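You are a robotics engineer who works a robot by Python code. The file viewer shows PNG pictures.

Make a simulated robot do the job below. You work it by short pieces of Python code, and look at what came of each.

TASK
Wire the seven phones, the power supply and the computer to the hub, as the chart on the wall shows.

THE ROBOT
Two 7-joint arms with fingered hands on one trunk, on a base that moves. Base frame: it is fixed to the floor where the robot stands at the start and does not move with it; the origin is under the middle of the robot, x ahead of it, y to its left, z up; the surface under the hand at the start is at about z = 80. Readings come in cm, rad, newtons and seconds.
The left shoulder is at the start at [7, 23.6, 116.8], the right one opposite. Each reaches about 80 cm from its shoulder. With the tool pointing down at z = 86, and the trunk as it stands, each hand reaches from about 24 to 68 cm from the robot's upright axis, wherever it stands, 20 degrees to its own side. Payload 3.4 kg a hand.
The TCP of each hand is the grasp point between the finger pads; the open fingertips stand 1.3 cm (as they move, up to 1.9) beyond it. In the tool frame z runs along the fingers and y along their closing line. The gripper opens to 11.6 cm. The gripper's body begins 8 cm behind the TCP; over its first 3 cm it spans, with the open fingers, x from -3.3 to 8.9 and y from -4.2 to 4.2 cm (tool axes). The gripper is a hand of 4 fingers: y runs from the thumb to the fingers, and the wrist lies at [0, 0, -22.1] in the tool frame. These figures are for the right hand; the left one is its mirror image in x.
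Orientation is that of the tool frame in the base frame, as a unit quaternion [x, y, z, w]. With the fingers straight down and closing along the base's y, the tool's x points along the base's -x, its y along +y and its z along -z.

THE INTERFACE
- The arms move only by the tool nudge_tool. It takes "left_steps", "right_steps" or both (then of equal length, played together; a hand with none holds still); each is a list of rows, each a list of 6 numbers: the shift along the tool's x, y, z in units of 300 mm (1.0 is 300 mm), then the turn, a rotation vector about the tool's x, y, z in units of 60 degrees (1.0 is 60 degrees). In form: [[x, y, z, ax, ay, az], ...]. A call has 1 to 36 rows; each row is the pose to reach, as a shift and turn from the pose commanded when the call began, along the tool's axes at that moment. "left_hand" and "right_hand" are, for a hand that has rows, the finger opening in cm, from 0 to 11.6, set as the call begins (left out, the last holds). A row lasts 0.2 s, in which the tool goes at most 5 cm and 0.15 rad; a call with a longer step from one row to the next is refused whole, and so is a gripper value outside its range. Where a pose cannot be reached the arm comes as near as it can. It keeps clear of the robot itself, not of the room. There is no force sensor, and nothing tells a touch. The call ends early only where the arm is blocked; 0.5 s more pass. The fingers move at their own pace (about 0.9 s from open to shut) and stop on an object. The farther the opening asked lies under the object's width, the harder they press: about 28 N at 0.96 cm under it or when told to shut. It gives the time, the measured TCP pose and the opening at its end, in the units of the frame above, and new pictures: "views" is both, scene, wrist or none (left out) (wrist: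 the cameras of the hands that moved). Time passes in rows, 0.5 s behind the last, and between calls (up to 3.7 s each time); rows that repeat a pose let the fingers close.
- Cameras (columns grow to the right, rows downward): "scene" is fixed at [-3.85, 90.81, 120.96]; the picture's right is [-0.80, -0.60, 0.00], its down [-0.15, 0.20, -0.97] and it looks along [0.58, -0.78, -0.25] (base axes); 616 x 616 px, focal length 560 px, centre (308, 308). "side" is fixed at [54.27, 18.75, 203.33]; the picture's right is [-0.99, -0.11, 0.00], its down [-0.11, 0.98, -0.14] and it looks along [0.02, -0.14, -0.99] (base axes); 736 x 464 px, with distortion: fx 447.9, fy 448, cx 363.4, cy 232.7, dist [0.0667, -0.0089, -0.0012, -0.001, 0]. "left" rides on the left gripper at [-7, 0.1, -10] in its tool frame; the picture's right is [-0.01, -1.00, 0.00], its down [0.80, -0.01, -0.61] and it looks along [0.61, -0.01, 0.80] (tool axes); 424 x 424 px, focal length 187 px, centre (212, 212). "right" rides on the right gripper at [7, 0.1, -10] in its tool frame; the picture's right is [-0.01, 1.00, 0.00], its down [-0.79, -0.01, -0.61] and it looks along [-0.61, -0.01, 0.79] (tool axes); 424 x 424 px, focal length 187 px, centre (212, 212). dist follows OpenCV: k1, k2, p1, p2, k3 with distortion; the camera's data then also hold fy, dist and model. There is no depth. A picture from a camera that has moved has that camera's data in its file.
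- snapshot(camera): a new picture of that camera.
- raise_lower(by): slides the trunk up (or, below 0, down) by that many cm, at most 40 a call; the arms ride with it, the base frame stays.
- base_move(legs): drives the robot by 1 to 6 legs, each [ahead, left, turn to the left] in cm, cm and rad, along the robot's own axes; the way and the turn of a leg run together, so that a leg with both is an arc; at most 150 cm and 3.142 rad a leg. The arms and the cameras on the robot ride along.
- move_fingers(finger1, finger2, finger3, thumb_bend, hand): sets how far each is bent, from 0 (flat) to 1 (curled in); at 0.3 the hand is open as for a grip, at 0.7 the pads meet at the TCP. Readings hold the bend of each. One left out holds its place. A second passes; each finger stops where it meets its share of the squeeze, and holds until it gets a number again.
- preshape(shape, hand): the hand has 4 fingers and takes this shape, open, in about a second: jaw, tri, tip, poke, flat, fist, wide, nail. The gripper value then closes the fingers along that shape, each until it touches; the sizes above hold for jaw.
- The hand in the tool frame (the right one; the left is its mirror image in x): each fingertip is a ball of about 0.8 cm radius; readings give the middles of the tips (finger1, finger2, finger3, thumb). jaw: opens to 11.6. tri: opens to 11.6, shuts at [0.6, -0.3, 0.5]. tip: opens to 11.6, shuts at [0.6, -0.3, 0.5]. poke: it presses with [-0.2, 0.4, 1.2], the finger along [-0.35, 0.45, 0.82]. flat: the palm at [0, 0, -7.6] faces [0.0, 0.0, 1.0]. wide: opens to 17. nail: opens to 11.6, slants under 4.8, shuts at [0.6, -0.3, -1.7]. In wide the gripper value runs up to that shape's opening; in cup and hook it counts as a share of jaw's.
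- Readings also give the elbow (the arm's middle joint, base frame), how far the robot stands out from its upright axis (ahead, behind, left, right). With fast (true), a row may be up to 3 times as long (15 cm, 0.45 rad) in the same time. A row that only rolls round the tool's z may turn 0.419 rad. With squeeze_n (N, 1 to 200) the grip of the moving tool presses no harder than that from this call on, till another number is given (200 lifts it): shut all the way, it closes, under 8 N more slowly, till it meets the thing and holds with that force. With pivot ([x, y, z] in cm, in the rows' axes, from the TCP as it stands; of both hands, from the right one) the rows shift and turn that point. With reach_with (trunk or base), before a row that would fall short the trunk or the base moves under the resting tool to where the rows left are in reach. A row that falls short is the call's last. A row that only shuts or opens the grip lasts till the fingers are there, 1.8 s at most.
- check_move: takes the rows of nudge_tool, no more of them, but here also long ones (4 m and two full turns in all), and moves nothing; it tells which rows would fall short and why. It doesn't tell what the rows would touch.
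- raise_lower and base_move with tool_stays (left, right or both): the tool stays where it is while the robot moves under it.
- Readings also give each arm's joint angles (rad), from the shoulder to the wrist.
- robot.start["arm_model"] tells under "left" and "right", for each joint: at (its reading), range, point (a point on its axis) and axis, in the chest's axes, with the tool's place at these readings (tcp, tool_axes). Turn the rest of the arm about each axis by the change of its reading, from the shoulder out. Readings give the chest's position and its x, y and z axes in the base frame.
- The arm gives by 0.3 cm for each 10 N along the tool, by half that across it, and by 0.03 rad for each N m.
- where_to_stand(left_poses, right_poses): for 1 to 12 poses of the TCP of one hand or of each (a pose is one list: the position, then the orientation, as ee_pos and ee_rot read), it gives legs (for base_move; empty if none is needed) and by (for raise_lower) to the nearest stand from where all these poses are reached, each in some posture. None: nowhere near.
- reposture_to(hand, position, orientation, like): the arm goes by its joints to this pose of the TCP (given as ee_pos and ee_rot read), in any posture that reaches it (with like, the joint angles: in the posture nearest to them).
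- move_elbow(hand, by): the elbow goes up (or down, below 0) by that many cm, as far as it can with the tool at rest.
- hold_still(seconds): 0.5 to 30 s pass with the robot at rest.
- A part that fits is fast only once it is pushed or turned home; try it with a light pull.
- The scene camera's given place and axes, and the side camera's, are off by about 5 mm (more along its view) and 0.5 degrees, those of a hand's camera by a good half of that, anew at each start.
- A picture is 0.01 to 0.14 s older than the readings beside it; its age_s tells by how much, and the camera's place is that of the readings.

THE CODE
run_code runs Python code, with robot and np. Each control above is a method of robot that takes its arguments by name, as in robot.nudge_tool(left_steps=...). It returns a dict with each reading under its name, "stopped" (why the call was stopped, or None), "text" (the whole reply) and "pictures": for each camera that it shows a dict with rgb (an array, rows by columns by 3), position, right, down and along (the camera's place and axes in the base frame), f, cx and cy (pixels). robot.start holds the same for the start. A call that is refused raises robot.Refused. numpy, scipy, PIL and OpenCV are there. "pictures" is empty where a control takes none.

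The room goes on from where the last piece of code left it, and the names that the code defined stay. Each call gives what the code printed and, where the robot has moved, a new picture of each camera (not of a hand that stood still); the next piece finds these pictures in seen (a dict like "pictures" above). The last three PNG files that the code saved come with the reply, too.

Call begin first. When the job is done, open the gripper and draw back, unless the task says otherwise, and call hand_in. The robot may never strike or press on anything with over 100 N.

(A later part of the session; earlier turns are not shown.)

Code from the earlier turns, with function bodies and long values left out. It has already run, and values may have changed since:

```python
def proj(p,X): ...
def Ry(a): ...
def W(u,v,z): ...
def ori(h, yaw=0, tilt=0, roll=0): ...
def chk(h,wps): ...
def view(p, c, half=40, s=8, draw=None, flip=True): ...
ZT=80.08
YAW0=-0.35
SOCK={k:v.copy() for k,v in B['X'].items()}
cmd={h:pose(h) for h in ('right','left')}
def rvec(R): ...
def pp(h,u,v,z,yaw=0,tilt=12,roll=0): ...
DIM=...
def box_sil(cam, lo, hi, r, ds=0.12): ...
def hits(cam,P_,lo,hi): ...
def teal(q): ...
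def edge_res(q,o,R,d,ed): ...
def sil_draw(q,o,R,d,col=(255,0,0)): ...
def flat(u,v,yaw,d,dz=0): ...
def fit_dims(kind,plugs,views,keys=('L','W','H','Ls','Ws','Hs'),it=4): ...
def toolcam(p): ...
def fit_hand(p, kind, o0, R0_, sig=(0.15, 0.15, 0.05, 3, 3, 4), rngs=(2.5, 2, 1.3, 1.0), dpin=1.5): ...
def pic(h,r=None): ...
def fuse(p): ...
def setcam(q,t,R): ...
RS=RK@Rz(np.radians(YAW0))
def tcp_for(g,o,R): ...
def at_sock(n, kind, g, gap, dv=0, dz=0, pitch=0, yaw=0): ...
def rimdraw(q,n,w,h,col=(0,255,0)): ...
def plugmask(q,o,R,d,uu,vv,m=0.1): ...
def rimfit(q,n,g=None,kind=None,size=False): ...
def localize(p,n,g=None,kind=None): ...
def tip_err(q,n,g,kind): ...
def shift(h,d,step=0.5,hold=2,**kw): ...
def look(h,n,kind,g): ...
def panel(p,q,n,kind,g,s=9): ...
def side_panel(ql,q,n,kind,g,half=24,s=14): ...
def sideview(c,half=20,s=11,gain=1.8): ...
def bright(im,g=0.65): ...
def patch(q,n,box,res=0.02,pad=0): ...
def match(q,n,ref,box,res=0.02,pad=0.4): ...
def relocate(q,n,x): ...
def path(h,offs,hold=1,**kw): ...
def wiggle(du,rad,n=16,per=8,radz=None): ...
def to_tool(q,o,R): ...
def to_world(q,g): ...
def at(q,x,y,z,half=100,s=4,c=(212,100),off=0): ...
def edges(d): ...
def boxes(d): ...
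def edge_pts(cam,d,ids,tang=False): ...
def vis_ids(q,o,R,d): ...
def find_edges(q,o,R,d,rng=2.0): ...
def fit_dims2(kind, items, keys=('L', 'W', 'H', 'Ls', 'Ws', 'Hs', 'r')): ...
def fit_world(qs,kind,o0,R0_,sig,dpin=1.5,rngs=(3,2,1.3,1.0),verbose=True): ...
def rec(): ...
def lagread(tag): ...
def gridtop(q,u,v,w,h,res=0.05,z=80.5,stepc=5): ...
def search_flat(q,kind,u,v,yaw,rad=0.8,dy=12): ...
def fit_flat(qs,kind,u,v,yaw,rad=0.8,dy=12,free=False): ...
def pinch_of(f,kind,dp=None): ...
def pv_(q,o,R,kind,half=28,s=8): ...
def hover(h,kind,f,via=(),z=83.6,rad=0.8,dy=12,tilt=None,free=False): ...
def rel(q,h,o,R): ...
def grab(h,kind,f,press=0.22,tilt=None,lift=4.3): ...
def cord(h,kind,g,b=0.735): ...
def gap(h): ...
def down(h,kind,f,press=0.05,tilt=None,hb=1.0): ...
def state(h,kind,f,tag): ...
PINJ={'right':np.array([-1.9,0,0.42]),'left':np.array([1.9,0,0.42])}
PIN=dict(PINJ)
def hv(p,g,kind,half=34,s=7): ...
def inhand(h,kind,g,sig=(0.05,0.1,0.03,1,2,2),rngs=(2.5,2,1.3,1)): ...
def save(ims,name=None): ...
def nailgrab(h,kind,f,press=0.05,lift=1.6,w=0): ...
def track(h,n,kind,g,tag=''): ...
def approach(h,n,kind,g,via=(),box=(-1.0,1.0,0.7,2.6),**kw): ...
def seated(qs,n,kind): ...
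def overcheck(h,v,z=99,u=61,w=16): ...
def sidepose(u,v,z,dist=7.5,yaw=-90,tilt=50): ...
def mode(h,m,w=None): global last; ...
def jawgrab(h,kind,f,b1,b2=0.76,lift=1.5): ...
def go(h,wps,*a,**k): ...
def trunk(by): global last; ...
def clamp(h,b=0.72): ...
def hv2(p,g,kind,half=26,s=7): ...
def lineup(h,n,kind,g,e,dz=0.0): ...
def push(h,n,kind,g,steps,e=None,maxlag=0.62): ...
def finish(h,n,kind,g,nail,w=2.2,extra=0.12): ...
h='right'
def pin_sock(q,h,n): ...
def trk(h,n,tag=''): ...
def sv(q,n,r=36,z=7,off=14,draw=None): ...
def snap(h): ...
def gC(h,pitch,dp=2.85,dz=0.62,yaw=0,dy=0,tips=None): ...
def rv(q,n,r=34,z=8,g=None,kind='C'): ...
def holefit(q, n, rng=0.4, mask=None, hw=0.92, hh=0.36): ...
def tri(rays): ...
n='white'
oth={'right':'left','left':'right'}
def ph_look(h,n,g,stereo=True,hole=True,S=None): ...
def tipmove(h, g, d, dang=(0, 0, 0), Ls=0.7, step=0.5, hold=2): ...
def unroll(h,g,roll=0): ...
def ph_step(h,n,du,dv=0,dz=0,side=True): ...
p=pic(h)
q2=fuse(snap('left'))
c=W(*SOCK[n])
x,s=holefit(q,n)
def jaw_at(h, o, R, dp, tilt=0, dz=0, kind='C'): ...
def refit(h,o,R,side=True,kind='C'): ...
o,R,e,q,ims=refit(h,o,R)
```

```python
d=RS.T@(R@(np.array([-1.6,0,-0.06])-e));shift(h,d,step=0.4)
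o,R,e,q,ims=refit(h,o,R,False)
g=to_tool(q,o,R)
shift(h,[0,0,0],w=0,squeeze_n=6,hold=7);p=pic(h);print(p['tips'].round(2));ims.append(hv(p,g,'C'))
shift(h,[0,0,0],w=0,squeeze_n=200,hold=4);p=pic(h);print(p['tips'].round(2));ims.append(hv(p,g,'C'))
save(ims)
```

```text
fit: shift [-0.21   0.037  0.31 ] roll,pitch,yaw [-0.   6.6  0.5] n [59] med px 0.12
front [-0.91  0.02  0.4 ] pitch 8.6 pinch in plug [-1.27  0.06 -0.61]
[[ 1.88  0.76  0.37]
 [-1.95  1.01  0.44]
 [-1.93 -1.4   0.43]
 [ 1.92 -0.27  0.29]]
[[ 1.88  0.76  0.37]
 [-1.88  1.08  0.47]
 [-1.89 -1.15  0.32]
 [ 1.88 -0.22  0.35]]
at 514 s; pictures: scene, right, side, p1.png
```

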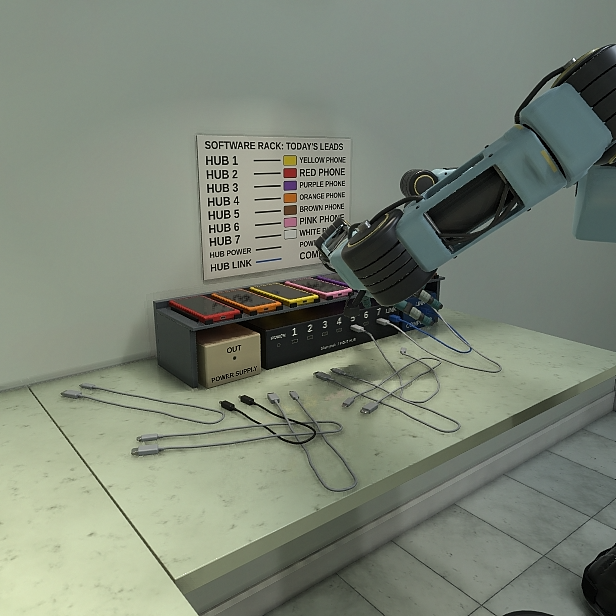

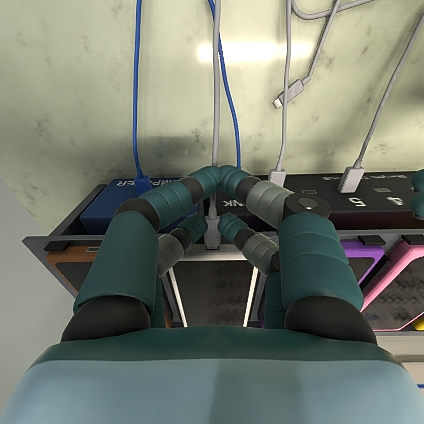

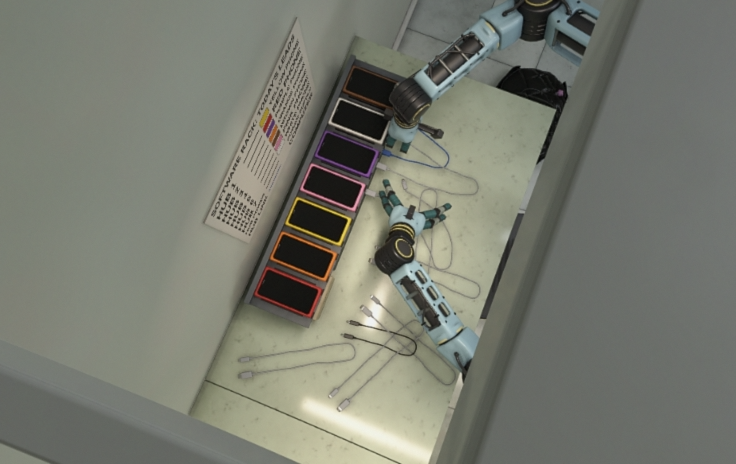

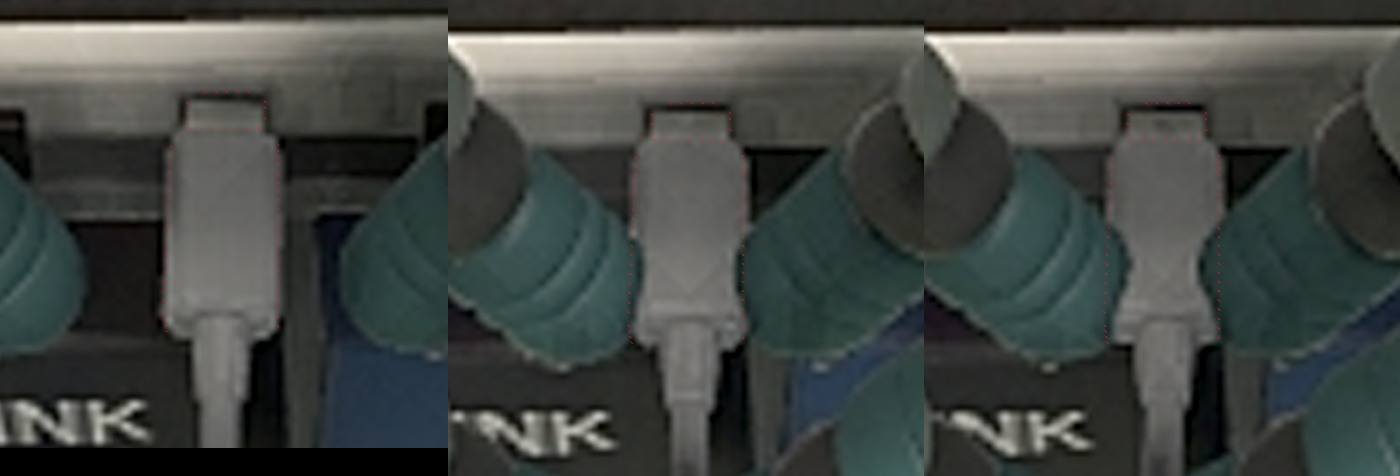

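```python
def swing(h,n,deg,du=0,dz=0.1):
    t,R=cmd[h];c=W(*SOCK[n])+[0,0,dz];Q=RS@Ry(np.radians(deg))@RS.T
    return go(h,(c+Q@(t-c)+RS[:,0]*du,Q@R),step=0.4,astep=0.04,hold=1,blend=0,quiet=True)
swing(h,n,13,0.05)
ims=[ph_step(h,n,du,0,0) for du in (0.0,0.2,0.2,0.15)];save(ims)
```

```text
pinch [-2.08  0.15  0.15] cmd [-2.02  0.1   0.19] lag [ 0.07 -0.05  0.04] gap 0.63
pinch [-2.06  0.14  0.18] cmd [-1.82  0.1   0.19] lag [ 0.24 -0.03  0.02] gap 0.63
pinch [-2.    0.26  0.15] cmd [-1.62  0.1   0.19] lag [ 0.38 -0.15  0.04] gap 0.63
pinch [-1.79  0.19  0.12] cmd [-1.47  0.1   0.19] lag [ 0.32 -0.08  0.07] gap 0.63
at 518 s; pictures: scene, right, side, p2.png
```

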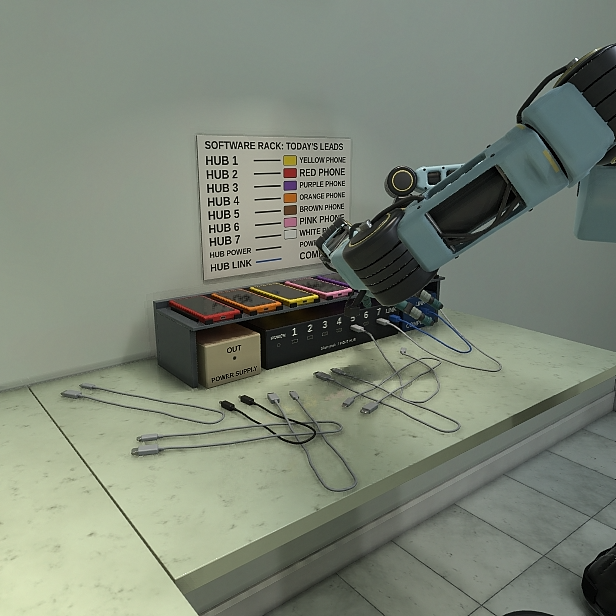

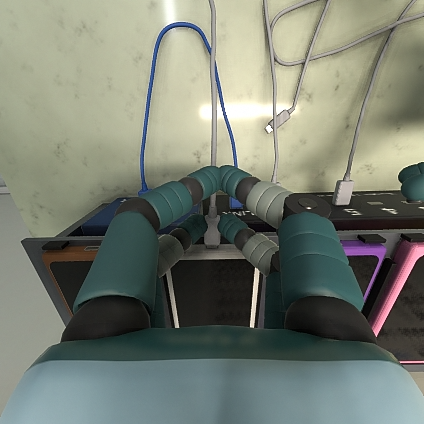

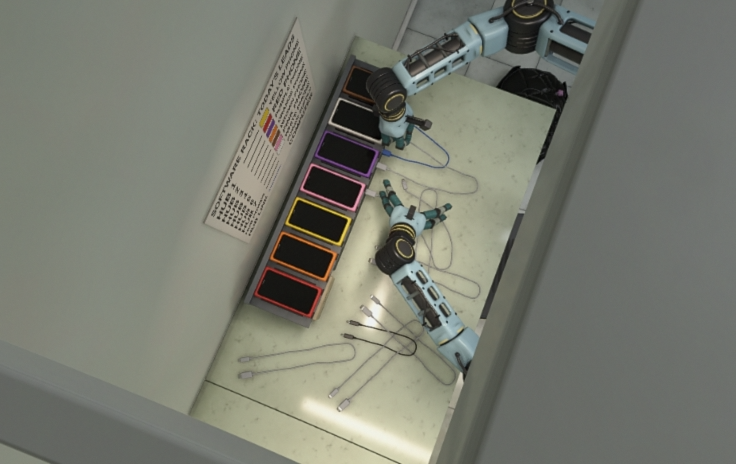

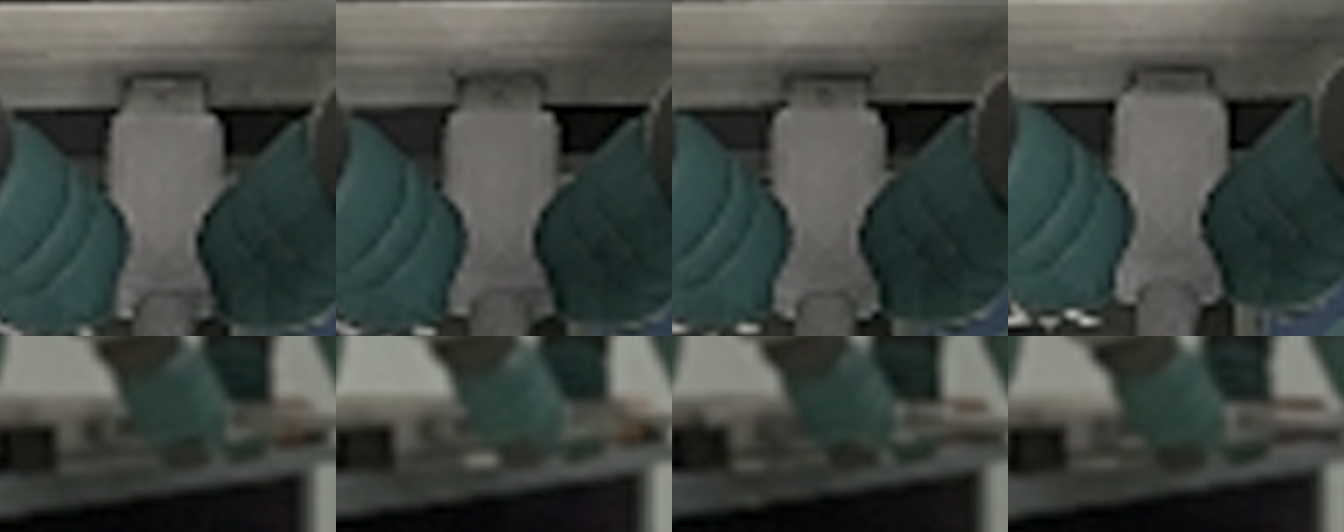

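```python
ims=[ph_step(h,n,du,0,0) for du in (0.15,0.13,0.12)];save(ims)
```

```text
pinch [-1.83  0.2   0.24] cmd [-1.32  0.1   0.19] lag [ 0.51 -0.09 -0.05] gap 0.63
pinch [-1.51  0.15  0.15] cmd [-1.19  0.1   0.19] lag [ 0.32 -0.04  0.04] gap 0.63
pinch [-1.51  0.13  0.19] cmd [-1.07  0.1   0.19] lag [ 0.43 -0.03 -0.  ] gap 0.63
at 520 s; pictures: scene, right, side, p3.png
```

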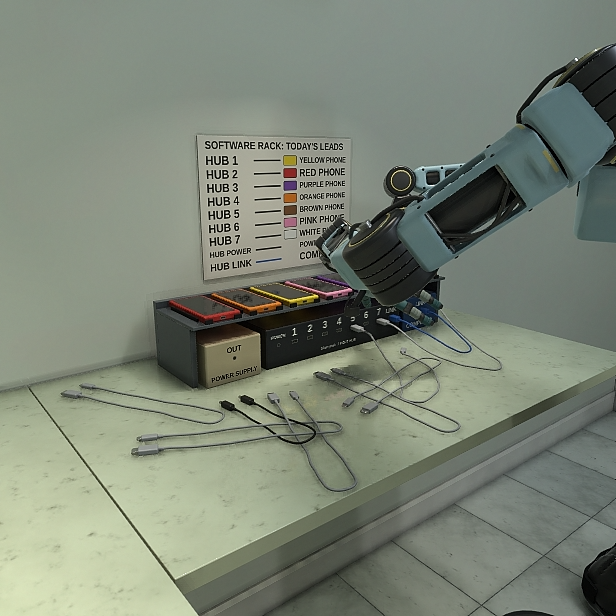

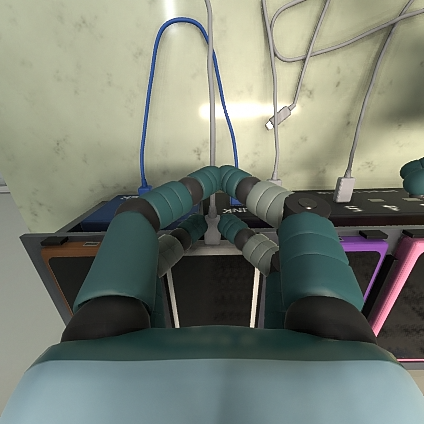

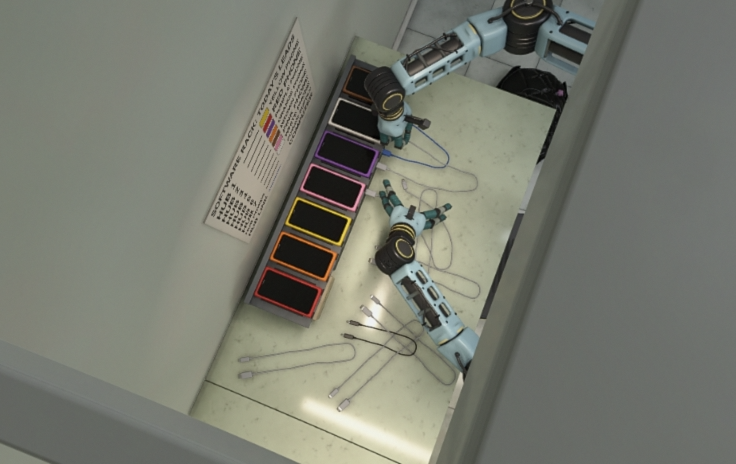

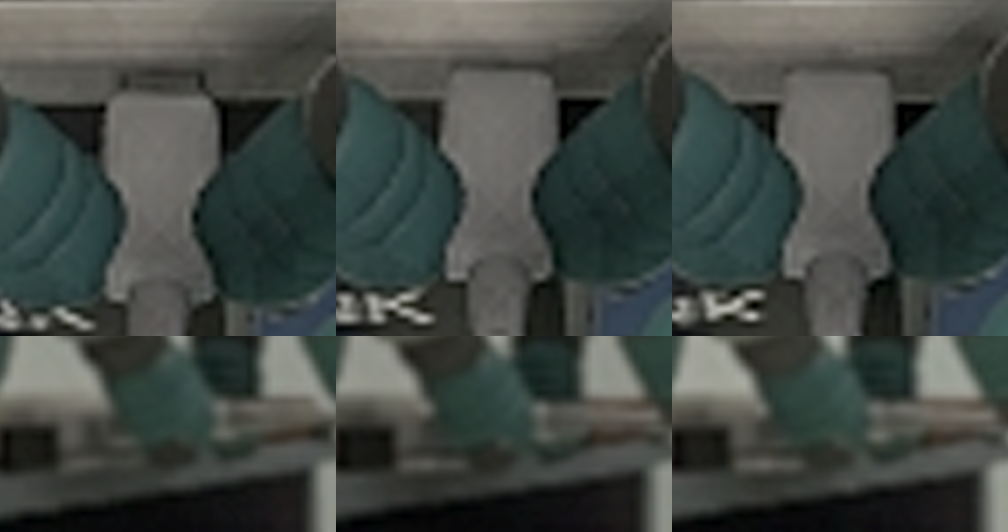

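```python
ims=[ph_step(h,n,-0.68,0,0)]
shift(h,[0.22,0,0],hold=0);shift(h,[0,0,0],w=2.8,hold=5)
ims.append(ph_step(h,n,0))
path(h,[(-0.1,0,0.8),(-0.3,0,1.7),(-0.5,0,2.8)])
ims.append(ph_step(h,n,0));save(ims)
go('left',[pp('left',45,14,98,-90,40),pp('left',45,22,106,-70,20)],step=2.5,astep=0.12)
go(h,[pp(h,50,-6,98,0,5),pp(h,47,2,96,0,0)],step=2);q=fuse(pic(h));save([gridtop(q,42,3,28,28,0.035,ZT+0.3,2)])
```

```text
pinch [-1.56  0.16  0.04] cmd [-1.75  0.1   0.19] lag [-0.19 -0.05  0.15] gap 0.63
pinch [-1.54  0.09  0.15] cmd [-1.53  0.1   0.19] lag [0.01 0.01 0.04] gap 2.87
pinch [-2.    0.18  3.01] cmd [-2.03  0.1   2.99] lag [-0.03 -0.08 -0.02] gap 2.87
left pinch [ 45.279  21.993 105.971] err [ 0.272 -0.009 -0.025] deg [0.11 0.03 0.21]
right pinch [46.996  2.145 96.118] err [-0.006  0.146  0.11 ] deg [ 0.03 -0.23 -0.03]
at 532 s; pictures: scene, right, left, side, p4.png, p5.png
```

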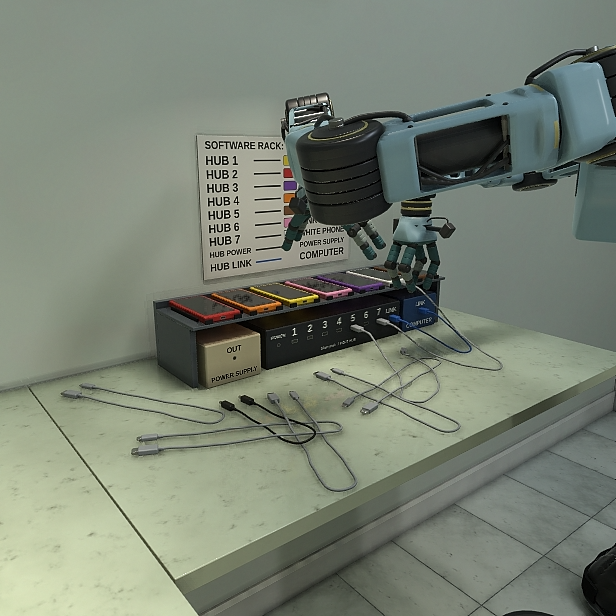

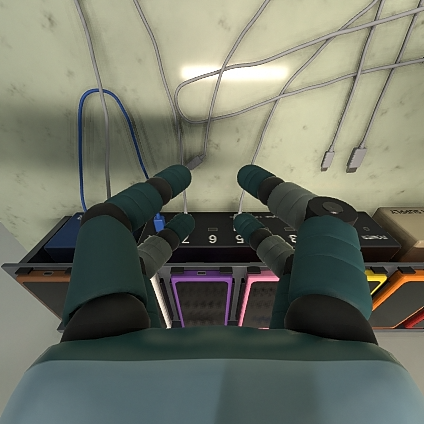

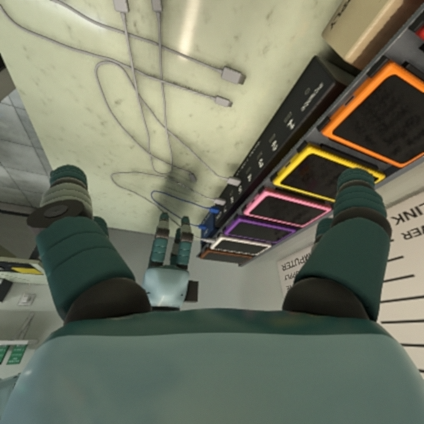

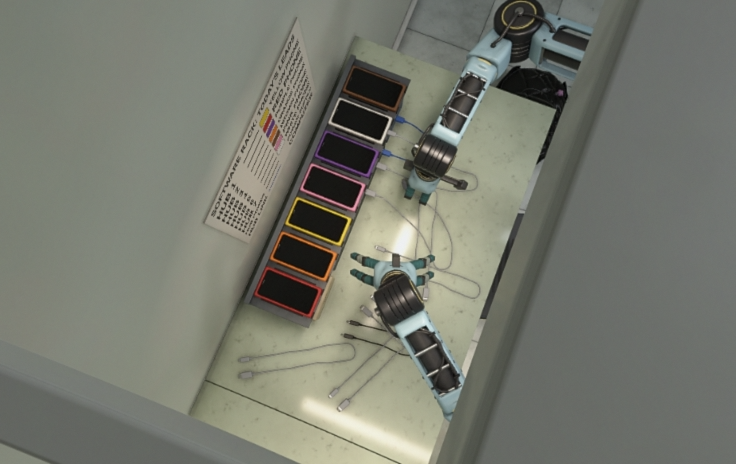

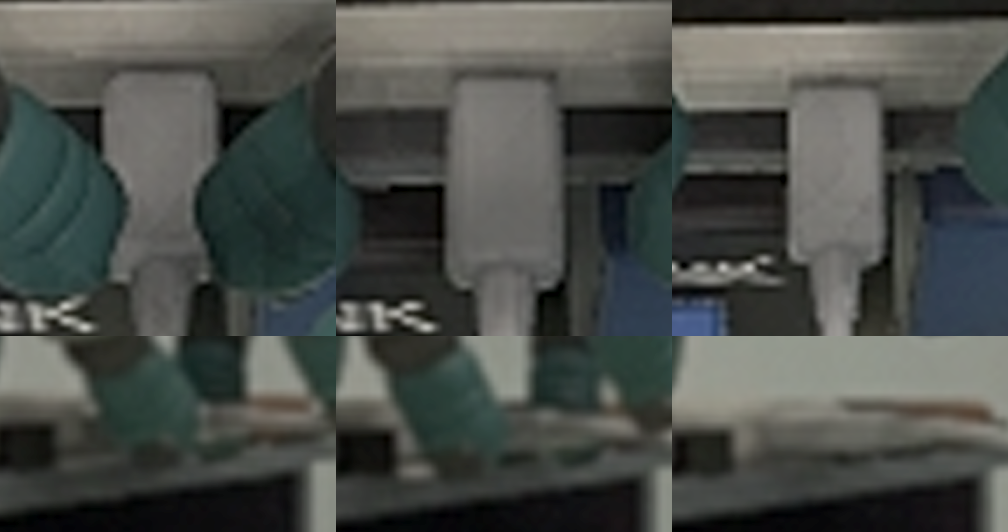

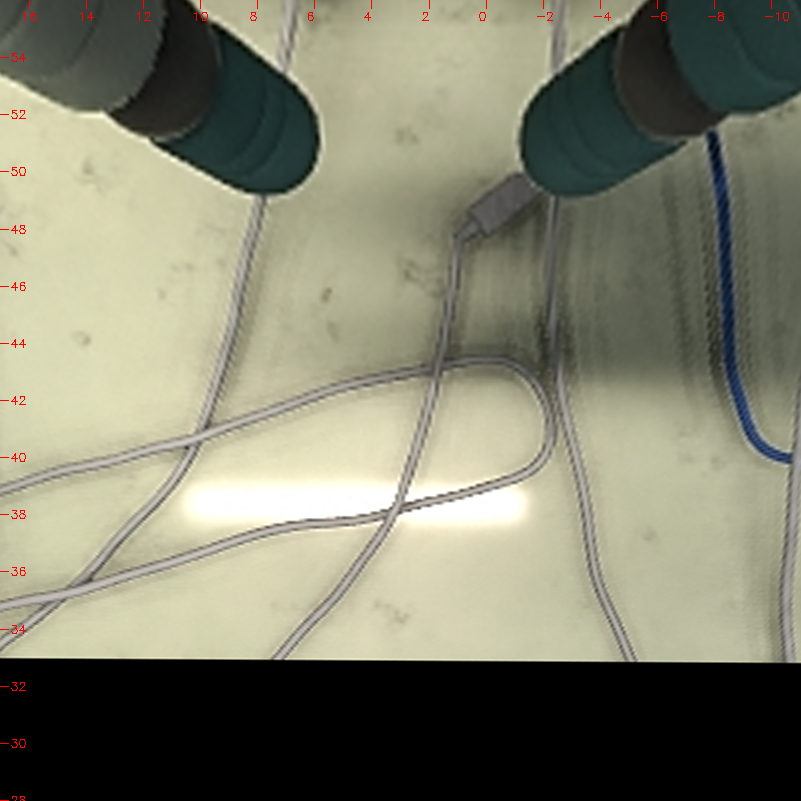

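```python
mode(h,'nail',1.8)
f=np.array([49.4,-1.3,-52.])
print(chk(h,[pp(h,47.7,0.9,90,-52,0),pp(h,47.7,0.9,81,-52,0)]))
f=hover(h,'C',f,via=[pp(h,47,1,94,-40,0)],z=84,tilt=0)
```

```text
every row is in reach
right fingertips at the last pose, as now bent (base frame): [[46.3, -7.8, 81.0], [47.7, -11.3, 81.1], [44.6, -12.6, 81.1], [43.1, -9.1, 81.0]]
right pinch [47.482  0.873 84.031] err [-0.158 -0.07   0.03 ] deg [ 0.07 -0.14 -0.07]
plug [ 49.71  -1.59 -45.87] moved [ 0.31 -0.29  6.13]
at 539 s; pictures: scene, right, side, p6.png
```

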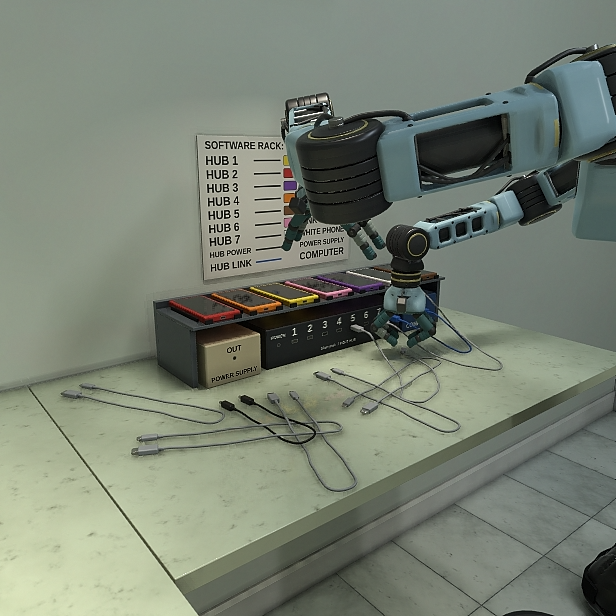

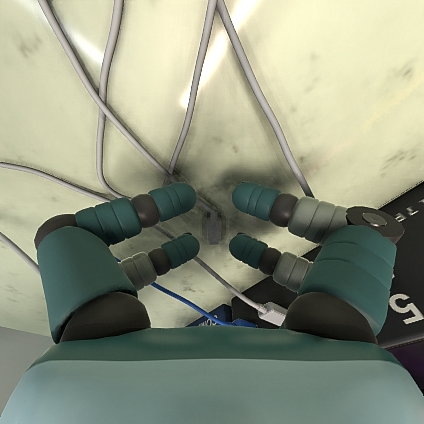

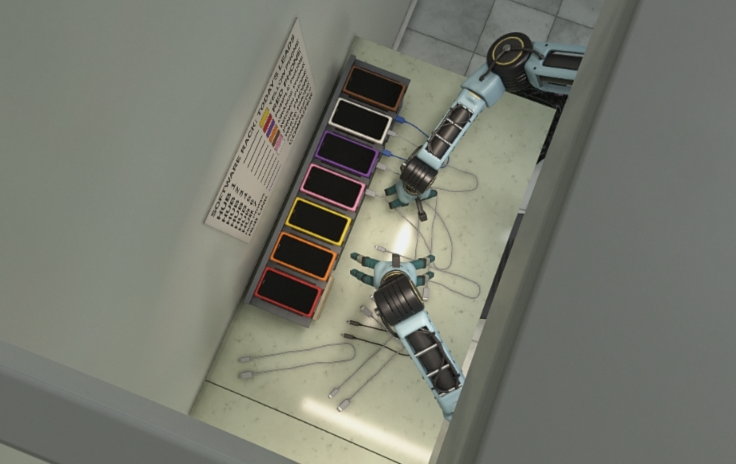

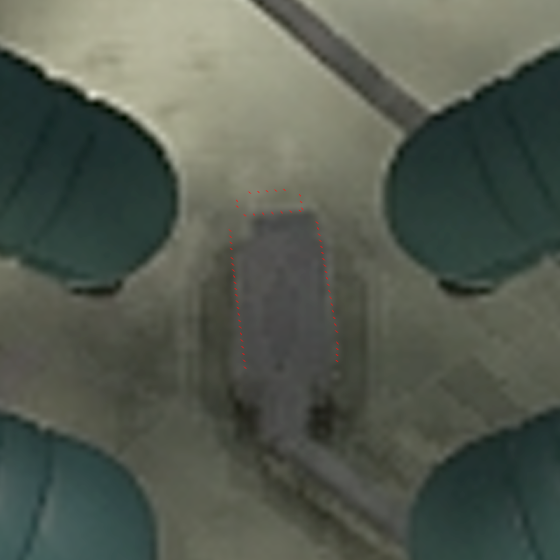

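```python
q=fuse(pic(h));f2,(o,R)=fit_flat([q],'C',49.3,-1.2,-53,rad=0.2,dy=4);print(f2)
save([bright(view(q,proj(q,o-R[:,0]*1.3)[0],28,11,sil_draw(q,o,R,DIM['C'])),.6)])
```

```text
[ 49.365  -1.36  -53.1  ]
at 539 s; pictures: p0.png
```

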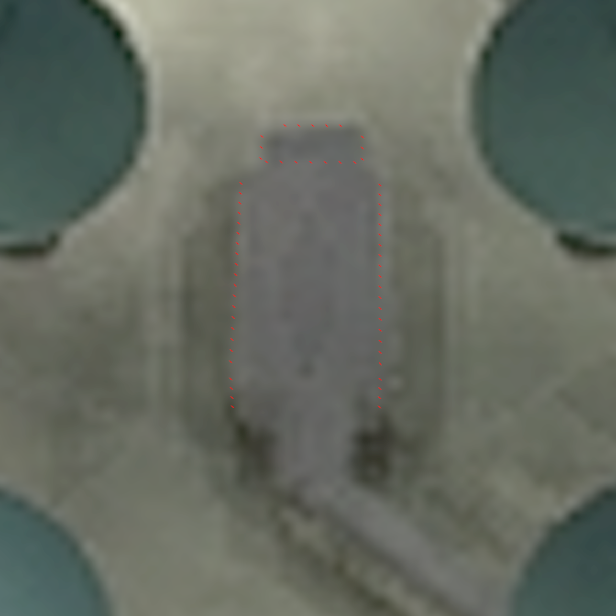

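```python
def grabC(h,f,press=0.1,lift=1.6):
    f3,im=down(h,'C',f,press=press,tilt=0,hb=0.8)
    q1=fuse(pic(h));g0=to_tool(q1,*flat(*f3,DIM['C']))
    shift(h,[0,0,0],w=0,squeeze_n=5,hold=6);p2=pic(h);t=p2['tips'];print('shut gaps',round(t[1,1]-t[2,1]-1.6,2),round(t[0,1]-t[3,1]-1.6,2))
    shift(h,[0,0,lift],step=0.8)
    g,im2=fitC(h)
    return g,[hv(q1,g0,'C'),hv(p2,g,'C'),im2]
def edge_score(q,o,R,d):
    ed=find_edges(q,o,R,d,1.0)
    if not ed[0]: return 0
    r=edge_res(q,o,R,d,ed)/np.maximum(ed[3],1e-3);return (ed[3]*np.exp(-r*r/2/0.4**2)).sum()
def fitC(h,p=None):
    # relief grip: search pitch / yaw / side shift, then refine
    p=p or pic(h);q=toolcam(p);d=DIM['C'];sg=1 if h=='right' else -1
    best=max(((pi,ya,dy) for pi in range(-6,31,3) for ya in range(-12,13,3) for dy in (-0.05,0.1,0.25)),key=lambda a:edge_score(q,*gC(h,a[0],2.95,0.66,a[1],a[2],p['tips']),d))
    g=gC(h,best[0],2.95,0.66,best[1],best[2],p['tips'])
    g=fit_hand(p,'C',*g,sig=(0.05,0.08,0.03,0.5,3,3),dpin=2.85,rngs=(1.5,1.2,1));t=p['tips'];pin=(t[1]+t[2])/2
    print('  start',best,'pinch in plug',(g[1].T@(pin-g[0])).round(2),'gaps',round(t[1,1]-t[2,1]-1.6,2),round(t[0,1]-t[3,1]-1.6,2),'pitch up',-np.degrees(np.arcsin(g[1][2,0])).round(1))
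    return g,hv(p,g,'C')
go(h,pp(h,*pinch_of(f2,'C'),83,f2[2],0),step=0.8)
g,ims=grabC(h,f2);save(ims)
```

```text
right pinch [47.674  0.877 82.903] err [ 0.018 -0.048 -0.1  ] deg [-0.04 -0.11  0.21]
pinch in plug frame [-2.88  0.22  1.29] yaw -50.9
down [-2.88 -0.29  0.4 ] read-cmd z 0.05
shut gaps -0.42 -0.45
in hand: shift [ 0.014 -0.114  0.001] roll,pitch,yaw [ 0.  -0.4  3.7] n 31 med px 0.19
  start (15, 0, 0.1) pinch in plug [-2.79  0.01  0.64] gaps -0.36 -0.45 pitch up 15.3
at 545 s; pictures: scene, right, side, p1.png
```

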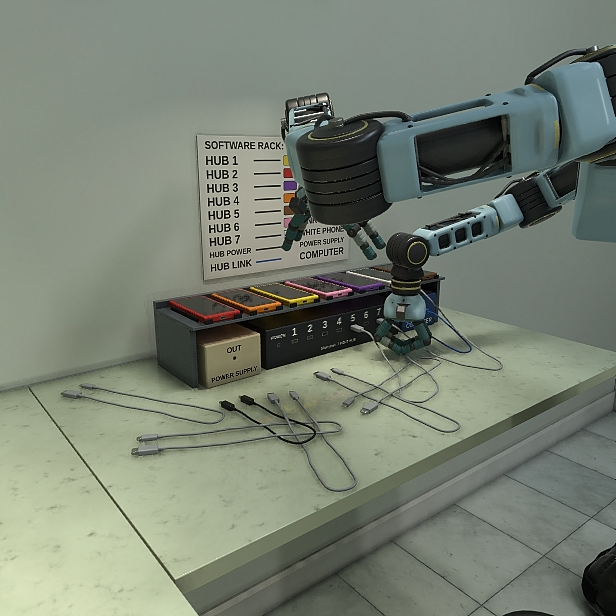

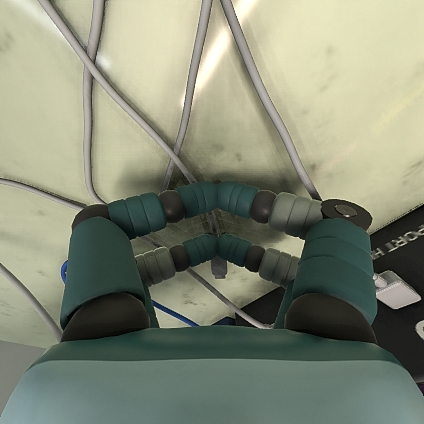

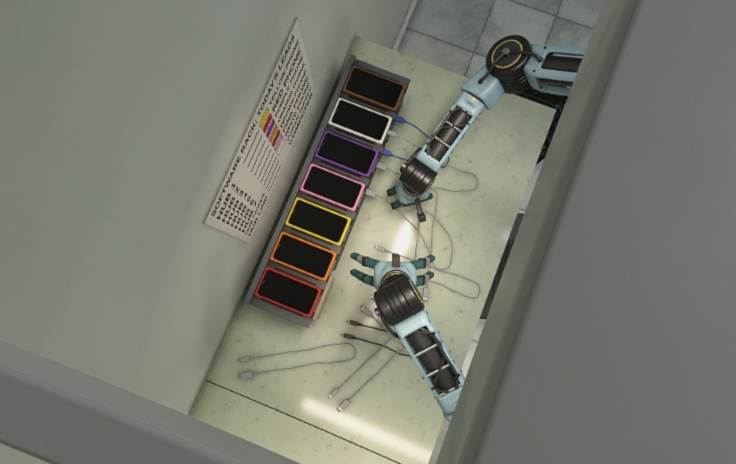

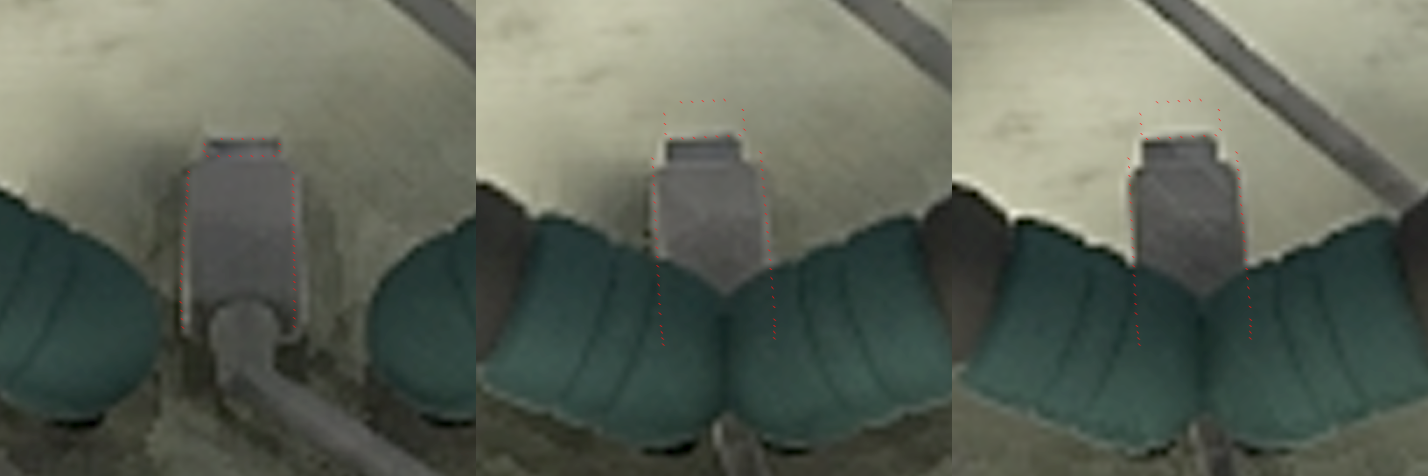

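```python
def edge_score(q,o,R,d):
    ids=vis_ids(q,o,R,d);P_,_=edge_pts(R.T@(q['position']-o),d,ids);uv=np.clip(proj(q,o+P_@R.T).astype(int),0,423);nvis=(~teal(q)[uv[:,1],uv[:,0]]).sum()
    ed=find_edges(q,o,R,d,1.0)
    if not ed[0]: return -99
    r=edge_res(q,o,R,d,ed)/np.maximum(ed[3],1e-3);return (ed[3]*np.exp(-r*r/2/0.4**2)).sum()-0.5*nvis
path(h,[(-0.5,1.0,0.3),(-1,2,1.0),(-1.5,2.3,2.0)])
go(h,[pp(h,45.5,3,88,-45,0),pp(h,45,1,95,-25,4)],step=1.0,astep=0.06)
g,im=fitC(h);save([im])
```

```text
right pinch [44.914  1.037 95.112] err [-0.088  0.049  0.118] deg [ 0.36  0.05 -0.03]
in hand: shift [-0.052  0.02   0.008] roll,pitch,yaw [ 0.  -1.1 -1.1] n 35 med px 0.3
  start (15, 3, -0.05) pinch in plug [-2.71  0.03  0.63] gaps -0.43 -0.45 pitch up 16.1
at 552 s; pictures: scene, right, side, p2.png
```

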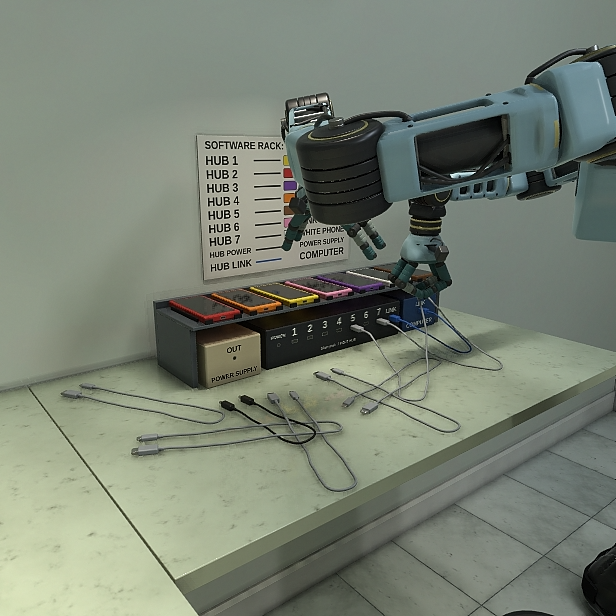

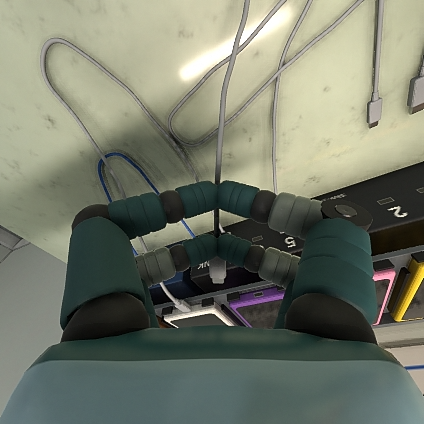

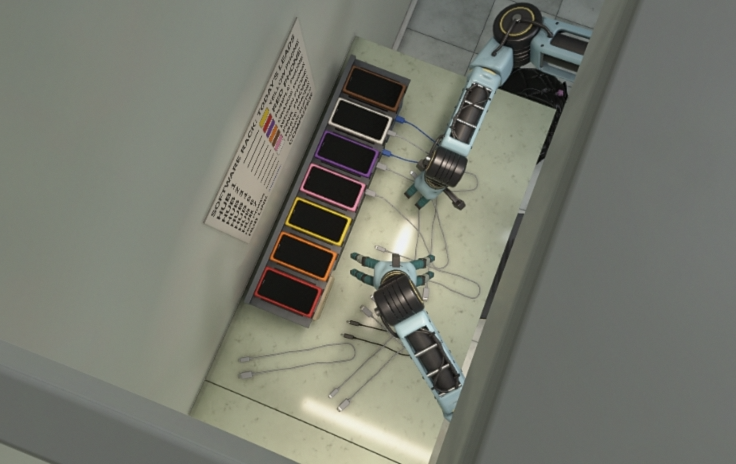

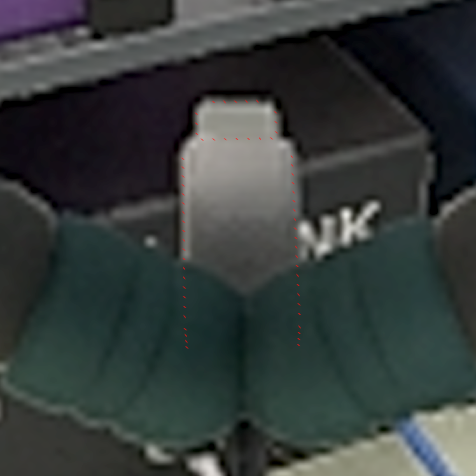

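```python
wps=[pp(h,43,-8,96,-30,8),pp(h,43,-17,95,-30,10),pp(h,46,-24,94,-25,12)]
print(chk(h,wps+[at_sock('brown','C',g,5)]))
go(h,wps,step=1.0,astep=0.06)
g,im=fitC(h);save([im])
```

```text
every row is in reach
right fingertips at the last pose, as now bent (base frame): [[39.2, -29.1, 94.2], [42.7, -30.1, 93.4], [42.3, -31.2, 93.4], [38.8, -30.1, 94.3]]
right pinch [ 45.917 -24.059  93.898] err [-0.095 -0.053 -0.092] deg [0.17 0.34 0.02]
in hand: shift [ 0.    -0.045 -0.002] roll,pitch,yaw [0.  0.8 1.5] n 21 med px 0.06
  start (-3, 0, -0.05) pinch in plug [-2.99  0.1   0.66] gaps -0.57 -0.45 pitch up -3.8
at 561 s; pictures: scene, right, side, p3.png
```

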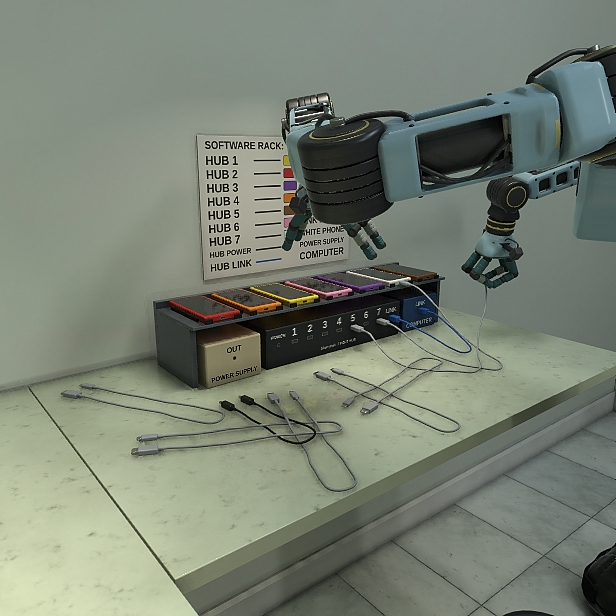

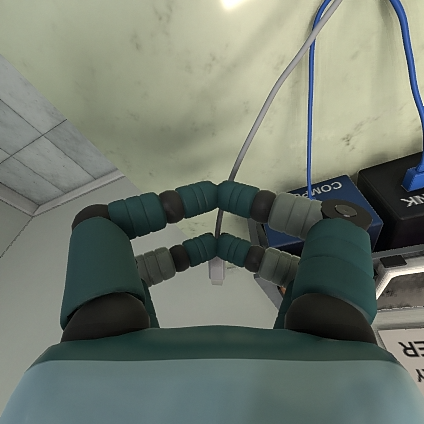

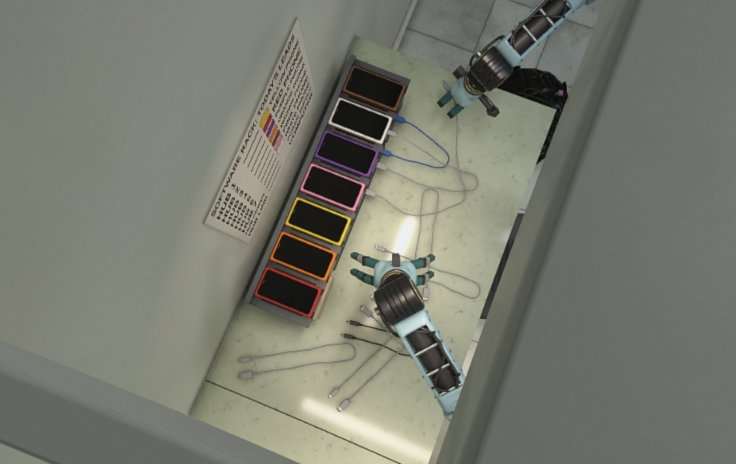

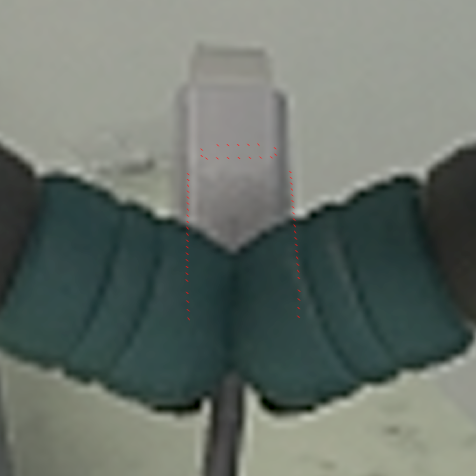

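```python
go(h,[pp(h,47,-20,93.5,-10,14),pp(h,48.5,-18.1,93.3,0,16)],step=0.8,astep=0.05)
g,im=fitC(h);q=fuse(pic(h))
print(chk('left',[pp('left',45,14,100,-90,40),sidepose(44,-18,95,16)]))
save([im])
```

```text
right pinch [ 48.499 -18.075  93.249] err [-0.001  0.03  -0.051] deg [ 0.11  0.   -0.06]
in hand: shift [-0.04   0.077  0.011] roll,pitch,yaw [ 0.  -0.6 -2.4] n 41 med px 0.24
  start (18, 3, -0.05) pinch in plug [-2.7  -0.02  0.61] gaps -0.57 -0.45 pitch up 18.6
every row is in reach
left fingertips at the last pose, as now bent (base frame): [[33.9, -10.0, 92.9], [33.3, -12.3, 95.8], [49.0, -16.8, 95.8], [49.7, -14.5, 92.8]]
at 568 s; pictures: scene, right, side, p4.png
```

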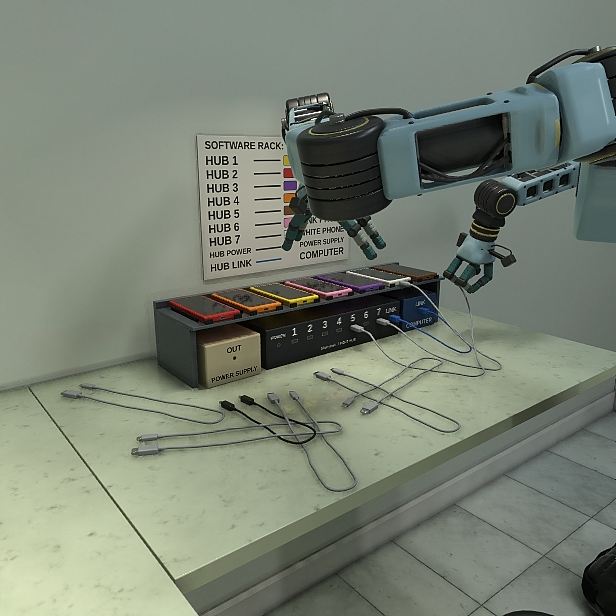

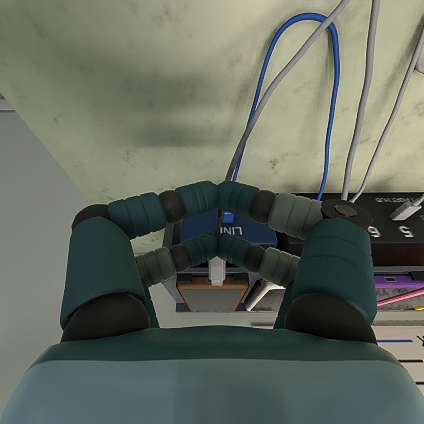

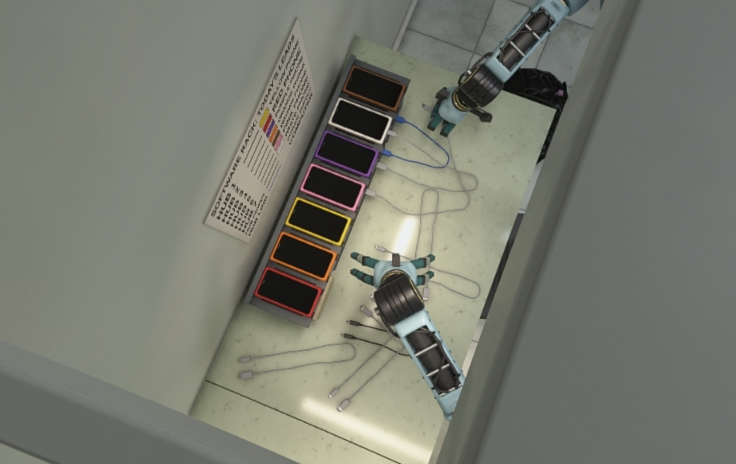

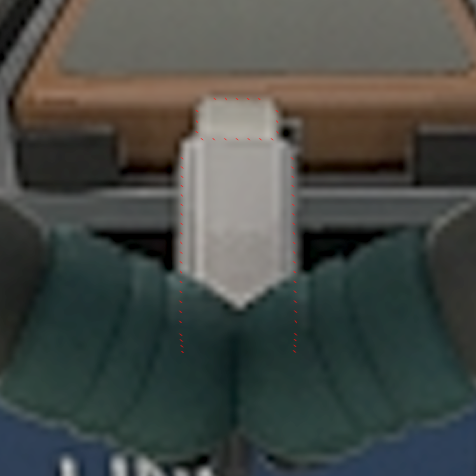

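```python
n='brown'
go(h,[at_sock(n,'C',g,4.5,pitch=-2)],step=0.8,astep=0.05)
go('left',[pp('left',45,14,100,-90,40),sidepose(44,-18,95,16)],step=2.5,astep=0.12)
def stereoC(h,g=None):
    shift(h,[0,0,0],hold=1);p=pic(h);q=fuse(p);q2=fuse(snap(oth[h]));d=DIM['C']
    cand=[(pi,ya,dy,dp) for pi in range(3,37,3) for ya in range(-9,10,3) for dy in (-0.05,0.12) for dp in (2.8,3.0)]
    def mk(a):return gC(h,a[0],a[3],0.66,a[1],a[2],p['tips'])
    sc1=[edge_score(toolcam(p),*mk(a),d) for a in cand];top_=np.argsort(sc1)[-12:]
    best=max(top_,key=lambda i:sc1[i]+edge_score(q2,*to_world(q,mk(cand[i])),d));g=mk(cand[best])
    o,R=fit_world([q,q2],'C',*to_world(q,g),(0.12,0.08,0.1,0.05,3,2),dpin=2.85,rngs=(1.5,1.2,1));g=to_tool(q,o,R);t=p['tips'];pin=(t[1]+t[2])/2
    print('  start',cand[best],'pinch in plug',(g[1].T@(pin-g[0])).round(2),'gap',round(t[1,1]-t[2,1]-1.6,2),'pitch up in hand',-np.degrees(np.arcsin(g[1][2,0])).round(1))
    return g,[hv(p,g,'C'),bright(view(q2,proj(q2,o-R[:,0])[0],26,9,sil_draw(q2,o,R,d)),.8)]
g,ims=stereoC(h);save(ims)
```

```text
right pinch [ 49.514 -18.166  93.147] err [-0.071  0.048  0.019] deg [-0.02 -0.02  0.28]
left pinch [44.015 -3.416 95.175] err [ 0.015  0.128 -0.01 ] deg [ 0.01  0.06 -0.03]
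fit: shift [ 0.153 -0.02  -0.003] roll,pitch,yaw [0.  0.3 1. ] n [35, 51] med px 0.16
  start (15, 0, -0.05, 3.0) pinch in plug [-2.98  0.07  0.64] gap -0.57 pitch up in hand 14.7
at 578 s; pictures: scene, right, left, side, p5.png
```

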